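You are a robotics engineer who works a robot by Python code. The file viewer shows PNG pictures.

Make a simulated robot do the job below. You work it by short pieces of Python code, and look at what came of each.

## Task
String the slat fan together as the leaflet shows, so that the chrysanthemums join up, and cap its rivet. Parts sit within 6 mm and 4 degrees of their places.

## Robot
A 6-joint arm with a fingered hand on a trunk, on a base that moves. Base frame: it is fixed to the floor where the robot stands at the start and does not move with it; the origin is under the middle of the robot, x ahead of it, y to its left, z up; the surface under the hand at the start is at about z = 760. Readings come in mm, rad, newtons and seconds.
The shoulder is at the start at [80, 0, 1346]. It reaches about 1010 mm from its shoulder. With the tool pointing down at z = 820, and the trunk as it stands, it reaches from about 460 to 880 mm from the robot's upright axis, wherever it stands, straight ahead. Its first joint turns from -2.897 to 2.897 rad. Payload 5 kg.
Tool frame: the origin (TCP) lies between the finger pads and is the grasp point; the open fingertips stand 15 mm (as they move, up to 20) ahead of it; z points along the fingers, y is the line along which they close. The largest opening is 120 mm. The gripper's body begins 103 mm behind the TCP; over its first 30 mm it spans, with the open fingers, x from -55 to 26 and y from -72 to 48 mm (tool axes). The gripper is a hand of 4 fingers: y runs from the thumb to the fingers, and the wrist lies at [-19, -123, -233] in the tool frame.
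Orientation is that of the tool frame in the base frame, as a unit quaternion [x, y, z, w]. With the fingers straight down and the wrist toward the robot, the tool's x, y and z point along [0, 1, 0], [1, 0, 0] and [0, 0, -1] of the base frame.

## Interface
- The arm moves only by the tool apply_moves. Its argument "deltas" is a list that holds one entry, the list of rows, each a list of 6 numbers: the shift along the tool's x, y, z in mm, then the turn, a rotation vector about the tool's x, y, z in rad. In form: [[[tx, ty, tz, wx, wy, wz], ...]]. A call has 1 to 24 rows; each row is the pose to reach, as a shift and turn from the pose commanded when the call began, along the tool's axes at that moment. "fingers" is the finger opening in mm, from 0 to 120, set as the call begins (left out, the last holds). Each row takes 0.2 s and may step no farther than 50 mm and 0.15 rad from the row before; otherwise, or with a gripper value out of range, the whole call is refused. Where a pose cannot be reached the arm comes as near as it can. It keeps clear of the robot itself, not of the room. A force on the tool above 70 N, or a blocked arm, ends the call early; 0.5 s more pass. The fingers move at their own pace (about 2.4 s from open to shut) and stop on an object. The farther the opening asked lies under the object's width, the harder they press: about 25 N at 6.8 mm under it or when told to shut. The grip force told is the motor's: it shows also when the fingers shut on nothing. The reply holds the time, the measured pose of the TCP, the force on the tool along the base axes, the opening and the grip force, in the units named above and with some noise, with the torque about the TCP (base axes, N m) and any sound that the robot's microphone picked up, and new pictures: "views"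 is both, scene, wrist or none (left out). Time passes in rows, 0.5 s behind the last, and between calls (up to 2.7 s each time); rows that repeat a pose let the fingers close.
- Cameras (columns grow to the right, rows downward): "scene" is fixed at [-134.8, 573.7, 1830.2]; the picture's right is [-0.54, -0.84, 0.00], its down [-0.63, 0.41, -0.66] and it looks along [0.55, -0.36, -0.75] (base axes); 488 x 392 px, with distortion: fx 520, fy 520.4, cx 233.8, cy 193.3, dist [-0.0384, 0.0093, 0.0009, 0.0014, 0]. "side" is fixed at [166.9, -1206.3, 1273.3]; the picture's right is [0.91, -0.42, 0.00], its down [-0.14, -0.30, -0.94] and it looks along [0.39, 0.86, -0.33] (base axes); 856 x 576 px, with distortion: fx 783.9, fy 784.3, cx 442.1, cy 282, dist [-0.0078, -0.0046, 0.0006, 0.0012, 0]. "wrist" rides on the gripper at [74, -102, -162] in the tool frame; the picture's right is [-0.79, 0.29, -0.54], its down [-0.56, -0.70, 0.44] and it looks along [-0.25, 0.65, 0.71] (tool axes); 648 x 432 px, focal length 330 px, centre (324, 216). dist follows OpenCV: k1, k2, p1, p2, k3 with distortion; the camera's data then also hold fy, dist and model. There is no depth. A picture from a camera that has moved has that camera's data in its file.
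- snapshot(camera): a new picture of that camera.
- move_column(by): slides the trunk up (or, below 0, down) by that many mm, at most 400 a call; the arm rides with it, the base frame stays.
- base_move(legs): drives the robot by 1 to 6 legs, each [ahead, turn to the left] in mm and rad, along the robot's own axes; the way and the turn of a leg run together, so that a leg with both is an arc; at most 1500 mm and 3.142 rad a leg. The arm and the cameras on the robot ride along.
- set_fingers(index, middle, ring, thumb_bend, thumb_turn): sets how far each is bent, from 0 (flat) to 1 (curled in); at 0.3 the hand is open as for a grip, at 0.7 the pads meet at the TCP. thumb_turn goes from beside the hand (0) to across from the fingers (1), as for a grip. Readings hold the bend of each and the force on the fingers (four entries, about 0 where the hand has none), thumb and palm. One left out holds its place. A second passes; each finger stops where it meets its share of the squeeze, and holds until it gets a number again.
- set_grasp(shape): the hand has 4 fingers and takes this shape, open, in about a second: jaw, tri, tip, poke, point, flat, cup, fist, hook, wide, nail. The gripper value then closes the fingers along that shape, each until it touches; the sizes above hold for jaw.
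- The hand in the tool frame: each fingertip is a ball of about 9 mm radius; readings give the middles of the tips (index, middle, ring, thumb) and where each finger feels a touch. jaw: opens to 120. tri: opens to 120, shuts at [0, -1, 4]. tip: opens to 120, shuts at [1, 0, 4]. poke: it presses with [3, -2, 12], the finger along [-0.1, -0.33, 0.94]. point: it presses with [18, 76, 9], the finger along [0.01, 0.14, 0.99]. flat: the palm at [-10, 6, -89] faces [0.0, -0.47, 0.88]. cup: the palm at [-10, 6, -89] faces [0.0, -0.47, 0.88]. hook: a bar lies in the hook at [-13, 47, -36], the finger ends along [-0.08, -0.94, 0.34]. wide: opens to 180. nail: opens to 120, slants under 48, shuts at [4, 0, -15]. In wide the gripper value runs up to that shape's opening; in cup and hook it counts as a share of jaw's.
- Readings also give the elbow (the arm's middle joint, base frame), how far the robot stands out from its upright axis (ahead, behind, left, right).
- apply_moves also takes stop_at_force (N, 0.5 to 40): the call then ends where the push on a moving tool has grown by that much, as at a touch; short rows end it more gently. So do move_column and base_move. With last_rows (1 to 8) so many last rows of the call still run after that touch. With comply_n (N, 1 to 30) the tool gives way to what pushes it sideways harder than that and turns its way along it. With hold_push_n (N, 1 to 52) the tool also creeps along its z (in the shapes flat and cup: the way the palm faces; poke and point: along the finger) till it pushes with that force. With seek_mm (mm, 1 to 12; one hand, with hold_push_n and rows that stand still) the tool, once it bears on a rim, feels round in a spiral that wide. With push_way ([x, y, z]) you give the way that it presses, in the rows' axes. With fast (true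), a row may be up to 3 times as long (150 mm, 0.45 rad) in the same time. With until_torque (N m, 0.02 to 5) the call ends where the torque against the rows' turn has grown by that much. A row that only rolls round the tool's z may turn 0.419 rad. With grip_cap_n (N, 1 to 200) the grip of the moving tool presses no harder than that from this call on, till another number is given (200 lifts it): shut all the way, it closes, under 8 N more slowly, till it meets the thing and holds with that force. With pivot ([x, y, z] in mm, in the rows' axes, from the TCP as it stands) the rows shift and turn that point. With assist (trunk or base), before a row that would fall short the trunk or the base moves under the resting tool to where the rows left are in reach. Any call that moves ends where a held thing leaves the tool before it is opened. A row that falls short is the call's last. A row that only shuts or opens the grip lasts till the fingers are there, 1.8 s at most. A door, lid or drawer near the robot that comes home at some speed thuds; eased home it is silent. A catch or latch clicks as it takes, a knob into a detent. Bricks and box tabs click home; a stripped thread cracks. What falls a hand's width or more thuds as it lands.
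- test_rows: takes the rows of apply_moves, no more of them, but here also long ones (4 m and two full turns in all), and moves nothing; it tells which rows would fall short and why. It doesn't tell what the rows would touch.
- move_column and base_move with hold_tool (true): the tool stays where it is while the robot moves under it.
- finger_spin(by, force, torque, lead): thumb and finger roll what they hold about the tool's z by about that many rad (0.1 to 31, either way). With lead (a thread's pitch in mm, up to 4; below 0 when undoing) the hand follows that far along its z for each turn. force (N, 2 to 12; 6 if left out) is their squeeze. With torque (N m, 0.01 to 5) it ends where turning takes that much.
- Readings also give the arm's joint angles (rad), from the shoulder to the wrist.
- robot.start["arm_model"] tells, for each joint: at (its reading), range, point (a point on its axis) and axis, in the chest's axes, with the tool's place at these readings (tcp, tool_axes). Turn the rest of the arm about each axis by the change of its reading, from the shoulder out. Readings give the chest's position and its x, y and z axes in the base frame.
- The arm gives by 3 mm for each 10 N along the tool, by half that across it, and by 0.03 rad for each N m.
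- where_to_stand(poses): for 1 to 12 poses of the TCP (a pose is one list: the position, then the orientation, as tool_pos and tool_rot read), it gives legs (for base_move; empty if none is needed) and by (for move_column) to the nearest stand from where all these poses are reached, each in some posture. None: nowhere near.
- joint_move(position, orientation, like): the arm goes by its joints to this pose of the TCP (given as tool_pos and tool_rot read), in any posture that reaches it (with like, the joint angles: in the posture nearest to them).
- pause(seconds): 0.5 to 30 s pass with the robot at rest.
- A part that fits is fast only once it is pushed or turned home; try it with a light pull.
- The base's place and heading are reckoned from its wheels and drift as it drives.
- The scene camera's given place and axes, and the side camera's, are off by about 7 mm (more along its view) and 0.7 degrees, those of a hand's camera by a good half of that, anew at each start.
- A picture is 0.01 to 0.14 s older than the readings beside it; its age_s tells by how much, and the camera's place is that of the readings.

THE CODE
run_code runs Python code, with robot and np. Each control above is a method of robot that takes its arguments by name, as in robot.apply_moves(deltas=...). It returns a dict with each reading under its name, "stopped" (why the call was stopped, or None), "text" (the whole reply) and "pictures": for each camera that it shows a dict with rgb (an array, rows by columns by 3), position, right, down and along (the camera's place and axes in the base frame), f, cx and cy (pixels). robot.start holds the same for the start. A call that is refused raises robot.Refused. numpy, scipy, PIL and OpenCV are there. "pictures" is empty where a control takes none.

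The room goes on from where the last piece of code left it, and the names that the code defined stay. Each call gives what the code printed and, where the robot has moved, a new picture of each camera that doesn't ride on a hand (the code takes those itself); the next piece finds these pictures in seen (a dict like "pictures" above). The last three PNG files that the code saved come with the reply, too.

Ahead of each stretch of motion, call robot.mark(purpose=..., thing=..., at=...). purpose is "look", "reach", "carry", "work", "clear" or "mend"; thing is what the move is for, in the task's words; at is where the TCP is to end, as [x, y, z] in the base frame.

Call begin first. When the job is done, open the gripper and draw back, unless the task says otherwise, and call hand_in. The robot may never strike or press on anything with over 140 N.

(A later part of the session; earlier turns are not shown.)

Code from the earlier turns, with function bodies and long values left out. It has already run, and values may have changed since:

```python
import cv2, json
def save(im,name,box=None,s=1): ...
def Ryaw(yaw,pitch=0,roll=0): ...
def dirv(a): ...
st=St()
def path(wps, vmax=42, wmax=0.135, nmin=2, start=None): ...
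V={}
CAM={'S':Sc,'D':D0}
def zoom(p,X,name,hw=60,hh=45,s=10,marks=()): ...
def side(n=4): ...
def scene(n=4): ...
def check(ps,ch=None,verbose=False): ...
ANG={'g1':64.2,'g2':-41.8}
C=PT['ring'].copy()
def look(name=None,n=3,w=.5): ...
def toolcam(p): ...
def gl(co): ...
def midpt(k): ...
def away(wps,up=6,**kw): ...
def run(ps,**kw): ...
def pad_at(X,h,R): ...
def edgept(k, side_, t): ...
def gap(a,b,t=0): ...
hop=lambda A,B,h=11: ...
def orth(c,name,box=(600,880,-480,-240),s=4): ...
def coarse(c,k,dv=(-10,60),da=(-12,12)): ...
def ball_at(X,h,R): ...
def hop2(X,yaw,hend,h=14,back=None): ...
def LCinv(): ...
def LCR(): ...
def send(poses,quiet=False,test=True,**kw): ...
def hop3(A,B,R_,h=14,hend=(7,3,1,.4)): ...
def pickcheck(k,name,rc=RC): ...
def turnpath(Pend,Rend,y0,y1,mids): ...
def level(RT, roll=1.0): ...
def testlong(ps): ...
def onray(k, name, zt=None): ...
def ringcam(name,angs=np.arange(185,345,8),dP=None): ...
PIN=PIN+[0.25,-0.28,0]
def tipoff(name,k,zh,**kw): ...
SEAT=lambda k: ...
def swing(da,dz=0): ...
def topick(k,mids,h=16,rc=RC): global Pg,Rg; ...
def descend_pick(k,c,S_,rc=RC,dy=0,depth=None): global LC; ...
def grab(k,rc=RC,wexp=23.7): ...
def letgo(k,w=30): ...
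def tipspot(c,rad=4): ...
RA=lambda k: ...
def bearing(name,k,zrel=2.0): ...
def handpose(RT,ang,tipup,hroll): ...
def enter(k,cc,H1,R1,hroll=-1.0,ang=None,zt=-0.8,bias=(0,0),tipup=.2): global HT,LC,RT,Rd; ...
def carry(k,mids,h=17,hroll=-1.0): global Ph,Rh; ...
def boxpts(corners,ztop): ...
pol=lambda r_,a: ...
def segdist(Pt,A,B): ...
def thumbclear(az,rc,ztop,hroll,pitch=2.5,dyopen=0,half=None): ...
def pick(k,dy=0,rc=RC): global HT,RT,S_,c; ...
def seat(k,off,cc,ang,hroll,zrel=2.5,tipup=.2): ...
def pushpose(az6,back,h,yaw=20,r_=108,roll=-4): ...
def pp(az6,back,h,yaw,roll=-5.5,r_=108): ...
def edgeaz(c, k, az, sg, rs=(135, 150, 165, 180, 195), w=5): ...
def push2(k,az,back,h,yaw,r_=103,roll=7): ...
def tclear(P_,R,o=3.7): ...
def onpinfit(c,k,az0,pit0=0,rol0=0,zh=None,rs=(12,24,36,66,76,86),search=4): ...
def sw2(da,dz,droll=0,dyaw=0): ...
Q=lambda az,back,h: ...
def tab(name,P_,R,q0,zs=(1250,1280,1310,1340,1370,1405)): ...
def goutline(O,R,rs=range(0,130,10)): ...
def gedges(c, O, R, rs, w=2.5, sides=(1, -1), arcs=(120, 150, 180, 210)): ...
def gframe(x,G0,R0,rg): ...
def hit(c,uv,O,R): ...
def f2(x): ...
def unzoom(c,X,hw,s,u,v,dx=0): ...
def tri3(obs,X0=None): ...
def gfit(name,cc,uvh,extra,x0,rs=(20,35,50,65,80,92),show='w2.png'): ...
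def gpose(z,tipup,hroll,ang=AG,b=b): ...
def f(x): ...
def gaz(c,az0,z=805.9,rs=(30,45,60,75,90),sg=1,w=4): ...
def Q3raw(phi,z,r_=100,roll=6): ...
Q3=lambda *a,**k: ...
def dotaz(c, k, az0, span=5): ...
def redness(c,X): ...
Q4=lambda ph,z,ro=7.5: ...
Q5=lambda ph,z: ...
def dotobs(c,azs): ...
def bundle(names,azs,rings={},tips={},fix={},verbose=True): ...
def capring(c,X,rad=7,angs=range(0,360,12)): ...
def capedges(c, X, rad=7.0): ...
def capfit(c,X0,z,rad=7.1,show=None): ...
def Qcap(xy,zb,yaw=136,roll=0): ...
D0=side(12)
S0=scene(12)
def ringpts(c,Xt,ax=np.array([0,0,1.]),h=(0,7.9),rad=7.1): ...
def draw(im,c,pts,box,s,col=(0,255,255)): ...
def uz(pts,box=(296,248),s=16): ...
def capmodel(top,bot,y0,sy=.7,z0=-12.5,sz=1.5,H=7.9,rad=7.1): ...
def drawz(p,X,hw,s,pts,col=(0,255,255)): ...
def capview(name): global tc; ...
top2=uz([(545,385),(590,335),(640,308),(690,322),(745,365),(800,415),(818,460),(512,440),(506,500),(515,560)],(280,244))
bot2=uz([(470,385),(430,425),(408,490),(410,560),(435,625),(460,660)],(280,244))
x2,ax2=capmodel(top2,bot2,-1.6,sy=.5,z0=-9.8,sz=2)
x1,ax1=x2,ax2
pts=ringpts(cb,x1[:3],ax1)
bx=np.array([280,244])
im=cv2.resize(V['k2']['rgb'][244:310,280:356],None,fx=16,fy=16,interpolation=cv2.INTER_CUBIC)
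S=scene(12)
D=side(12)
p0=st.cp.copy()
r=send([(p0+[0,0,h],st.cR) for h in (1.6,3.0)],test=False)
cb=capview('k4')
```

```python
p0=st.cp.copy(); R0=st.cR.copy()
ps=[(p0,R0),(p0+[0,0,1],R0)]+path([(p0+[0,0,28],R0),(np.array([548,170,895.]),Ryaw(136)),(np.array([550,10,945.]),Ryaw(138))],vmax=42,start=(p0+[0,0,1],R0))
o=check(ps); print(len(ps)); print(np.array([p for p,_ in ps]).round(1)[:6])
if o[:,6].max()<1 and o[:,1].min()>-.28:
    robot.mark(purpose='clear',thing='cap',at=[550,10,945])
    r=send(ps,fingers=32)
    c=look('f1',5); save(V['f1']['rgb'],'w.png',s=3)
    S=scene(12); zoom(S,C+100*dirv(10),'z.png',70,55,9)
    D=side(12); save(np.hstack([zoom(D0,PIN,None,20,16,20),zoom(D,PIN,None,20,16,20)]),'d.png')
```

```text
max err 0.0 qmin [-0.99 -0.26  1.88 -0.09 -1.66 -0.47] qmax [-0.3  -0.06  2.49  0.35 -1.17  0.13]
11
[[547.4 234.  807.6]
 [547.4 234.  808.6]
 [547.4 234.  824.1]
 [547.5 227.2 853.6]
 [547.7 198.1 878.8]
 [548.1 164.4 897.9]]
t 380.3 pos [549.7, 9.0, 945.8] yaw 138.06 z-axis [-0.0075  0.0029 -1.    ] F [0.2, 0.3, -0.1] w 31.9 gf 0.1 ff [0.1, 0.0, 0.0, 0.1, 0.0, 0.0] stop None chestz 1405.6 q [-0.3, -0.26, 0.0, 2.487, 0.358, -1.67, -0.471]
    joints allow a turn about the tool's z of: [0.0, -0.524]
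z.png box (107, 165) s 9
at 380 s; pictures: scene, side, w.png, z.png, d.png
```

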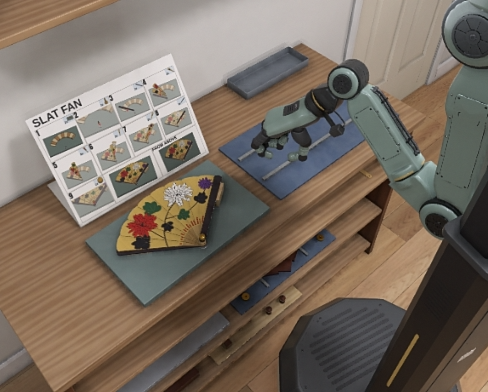

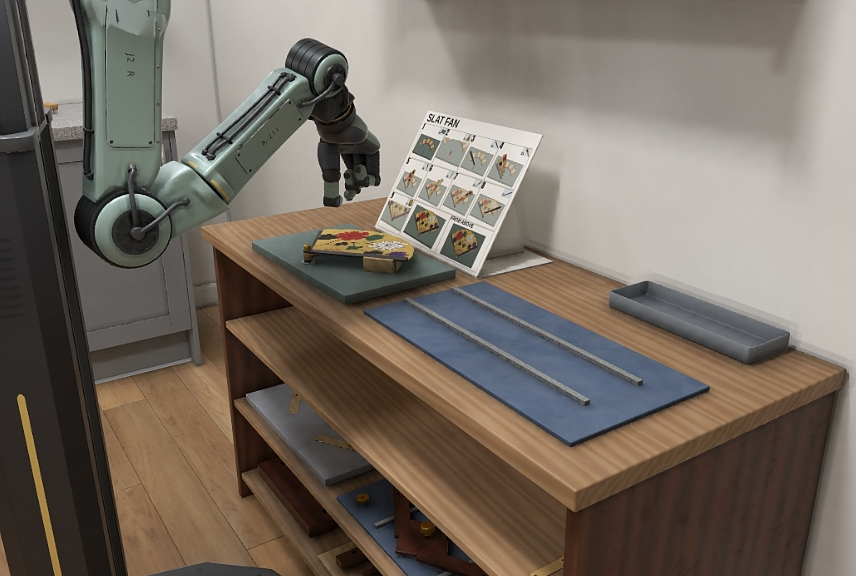

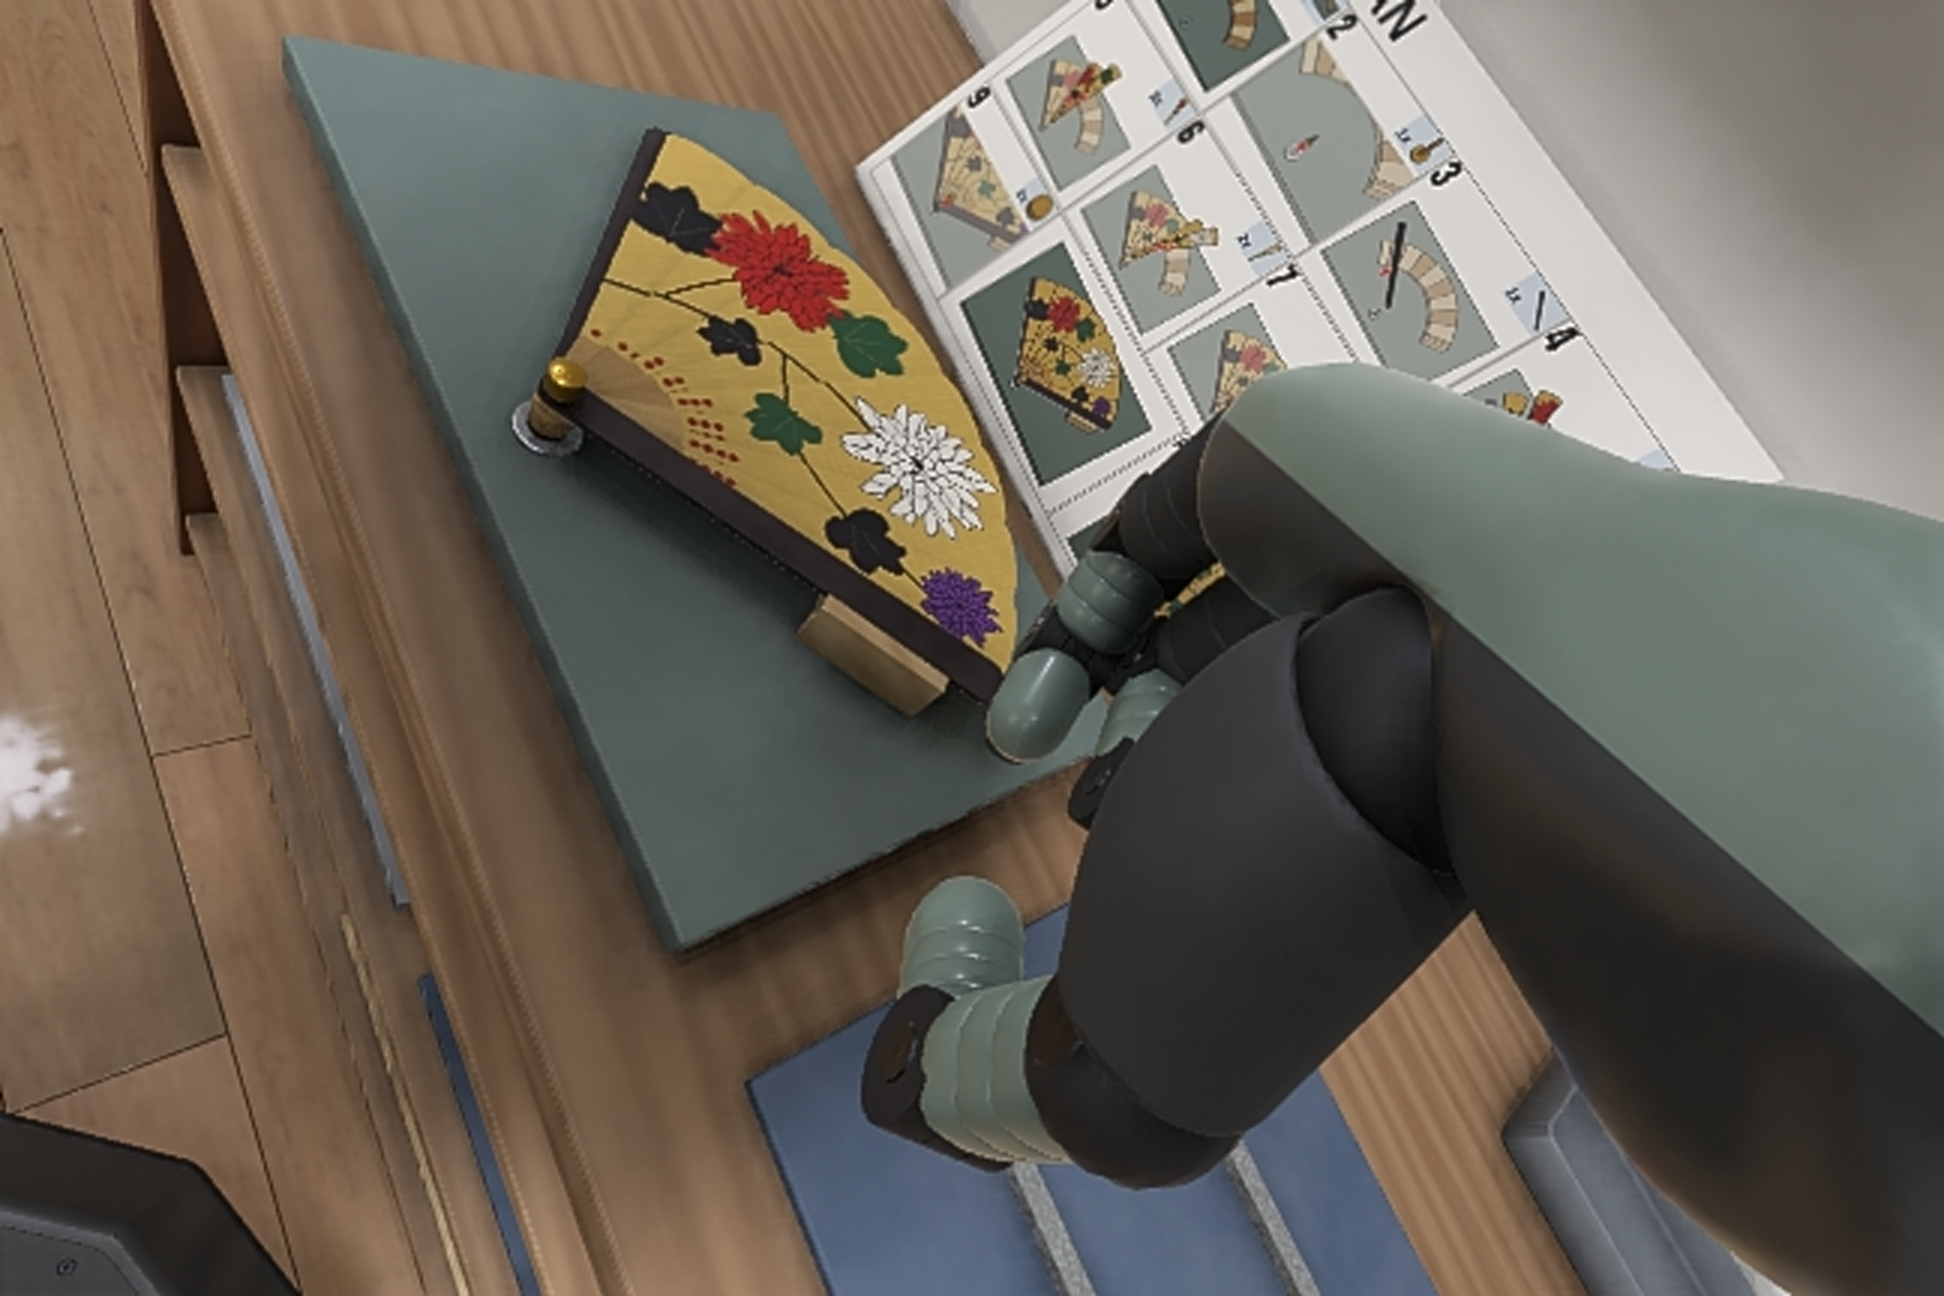

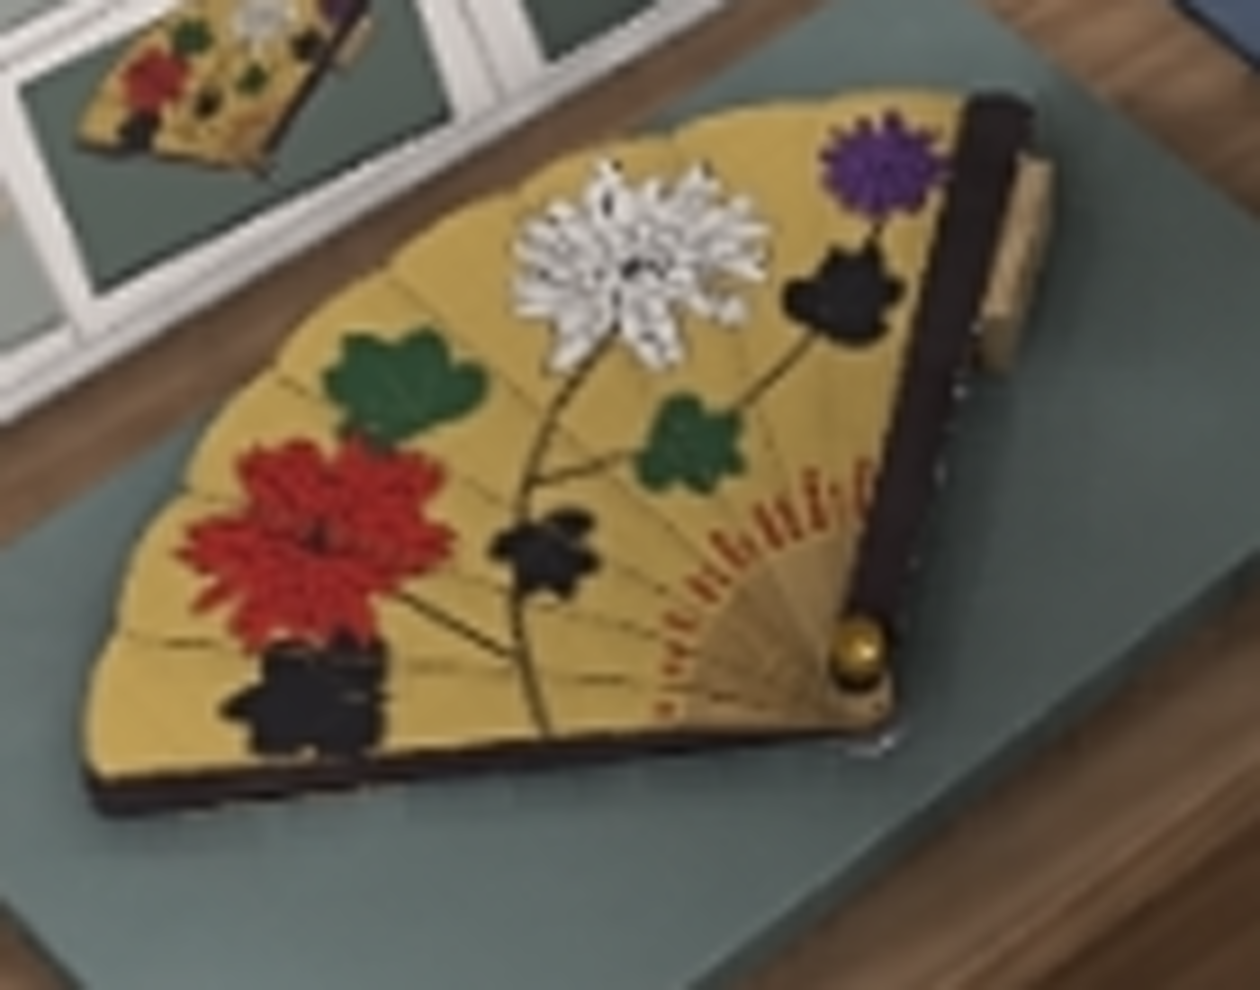

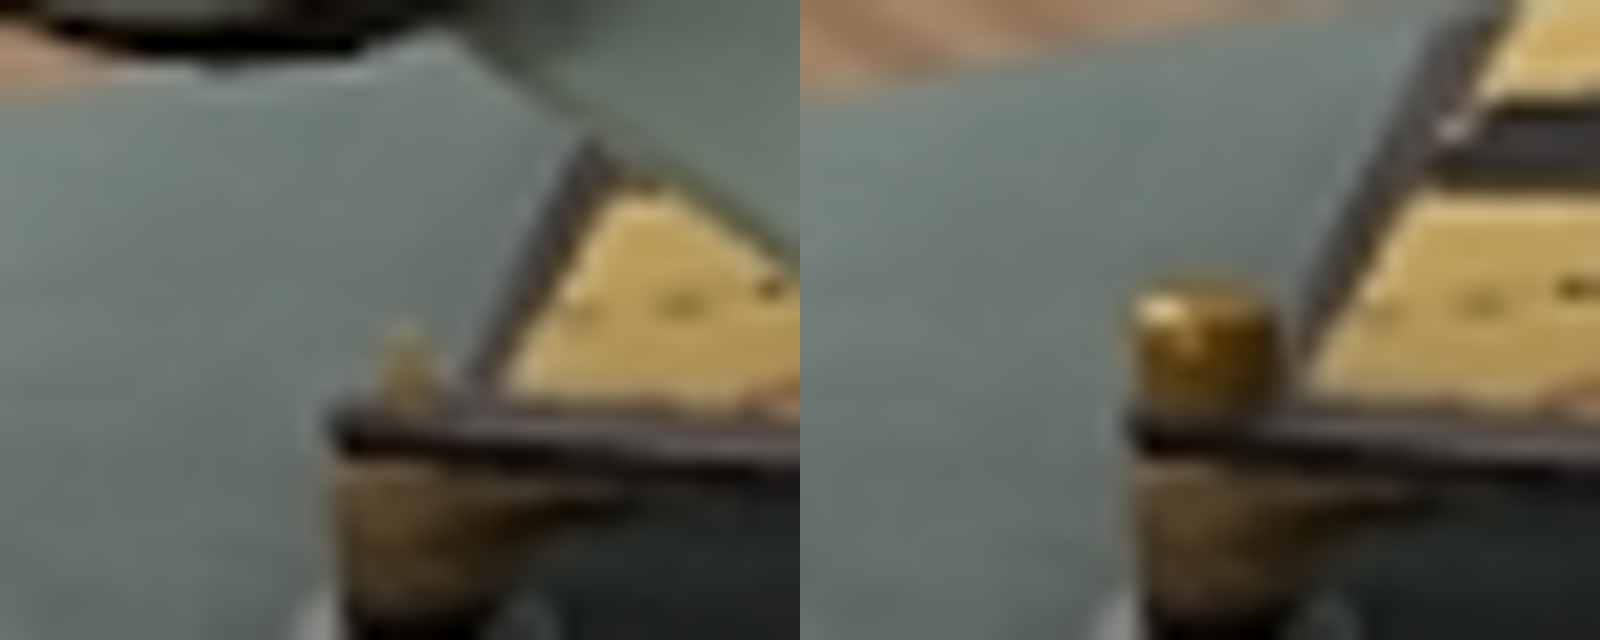

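```python
A0={1:57.5,2:44.7,3:30.4,4:18.2,5:5.2,6:-7.4,7:-21.4,8:-33.9}
az,off,dz,cs=bundle(['f1'],A0,rings={'f1':np.arange(140,330,8)})
cf=cs['f1']
print('nominal',ANG)
try: print(gaz(cf,-42))
except Exception as e: print(e)
a=zoom(S0,C+100*dirv(10),None,62,48,7); b=zoom(S,C+100*dirv(10),None,62,48,7)
df=np.clip(np.abs(a.astype(int)-b.astype(int))*3,0,255).astype(np.uint8)
save(np.vstack([np.hstack([a,b]),np.hstack([df,df*0])]),'z.png')
zoom(cf,C+105*dirv(10),'w.png',105,110,6)
```

```text
cost 9.2 dz 0.63 {'f1': 4}
az (to r=150) {1: 57.9, 2: 45.2, 3: 30.4, 4: 18.2, 5: 5.2, 6: -7.4, 7: -21.4, 8: -33.9} sd [0.53 0.53 5.   5.   5.   0.54 5.   5.  ]
   f1 [-0.09  1.43  0.44  1.88  0.35  0.06]
nominal {'g1': 64.2, 'g2': -41.8, 1: 56.8, 2: 43.8, 3: 30.799999999999997, 4: 17.799999999999997, 5: 4.799999999999997, 6: -8.200000000000003, 7: -21.200000000000003, 8: -34.2}
(array([0.1, 0. , 0.1, 0.3, 0.5]), array([-41.8, -42. , -41.9, -41.8, -41.7]))
w.png box (153, 27) s 6
at 380 s; pictures: z.png, w.png
```

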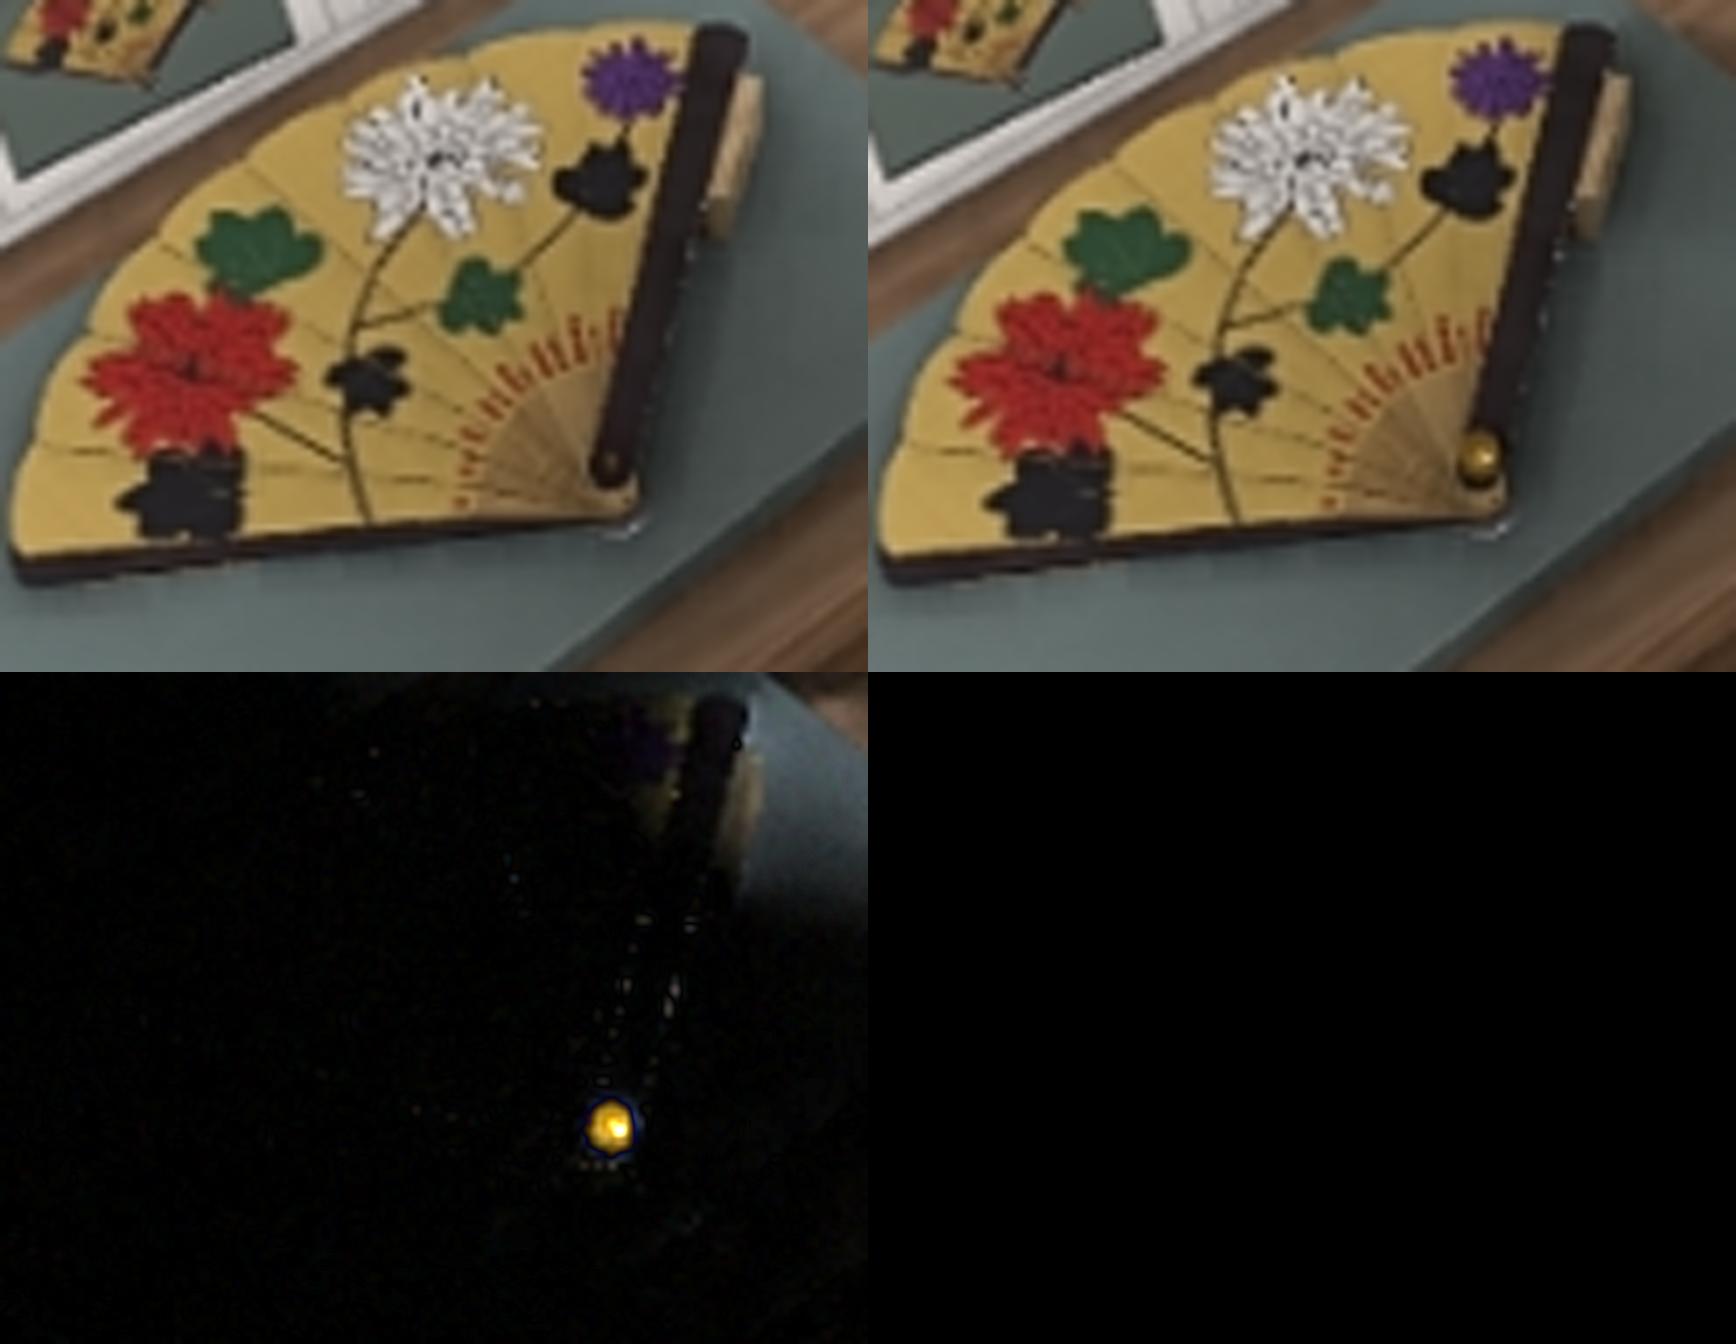

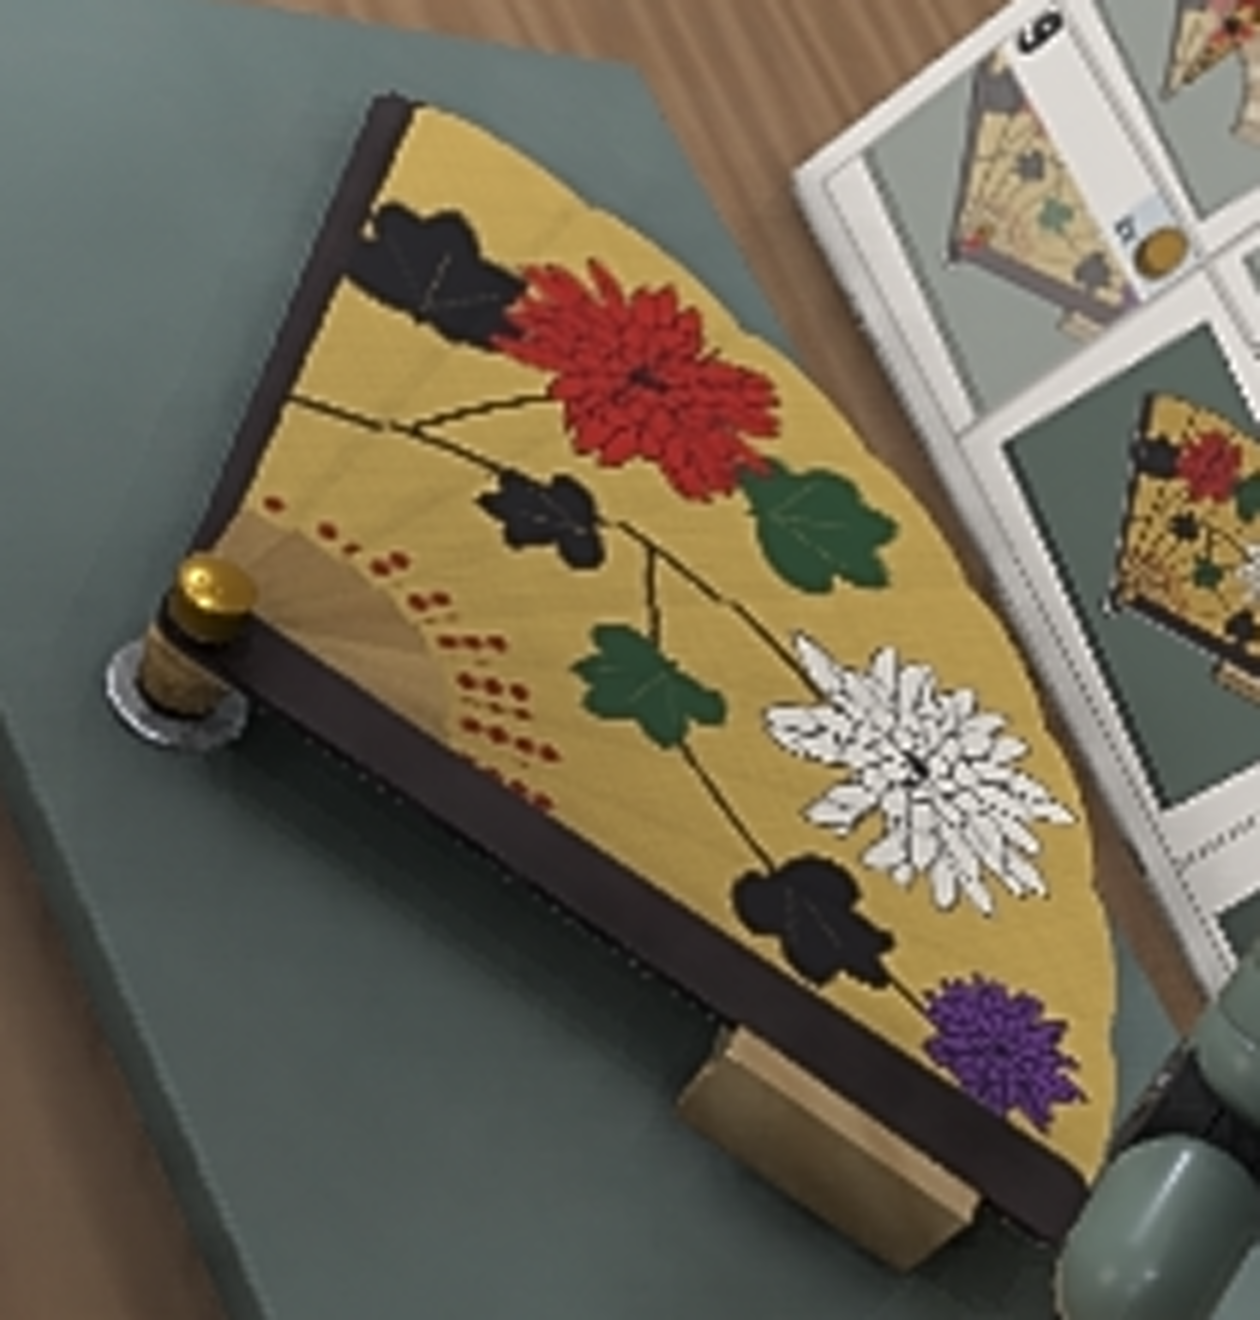

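Request:
hand_in()

```text
Handed in.
```

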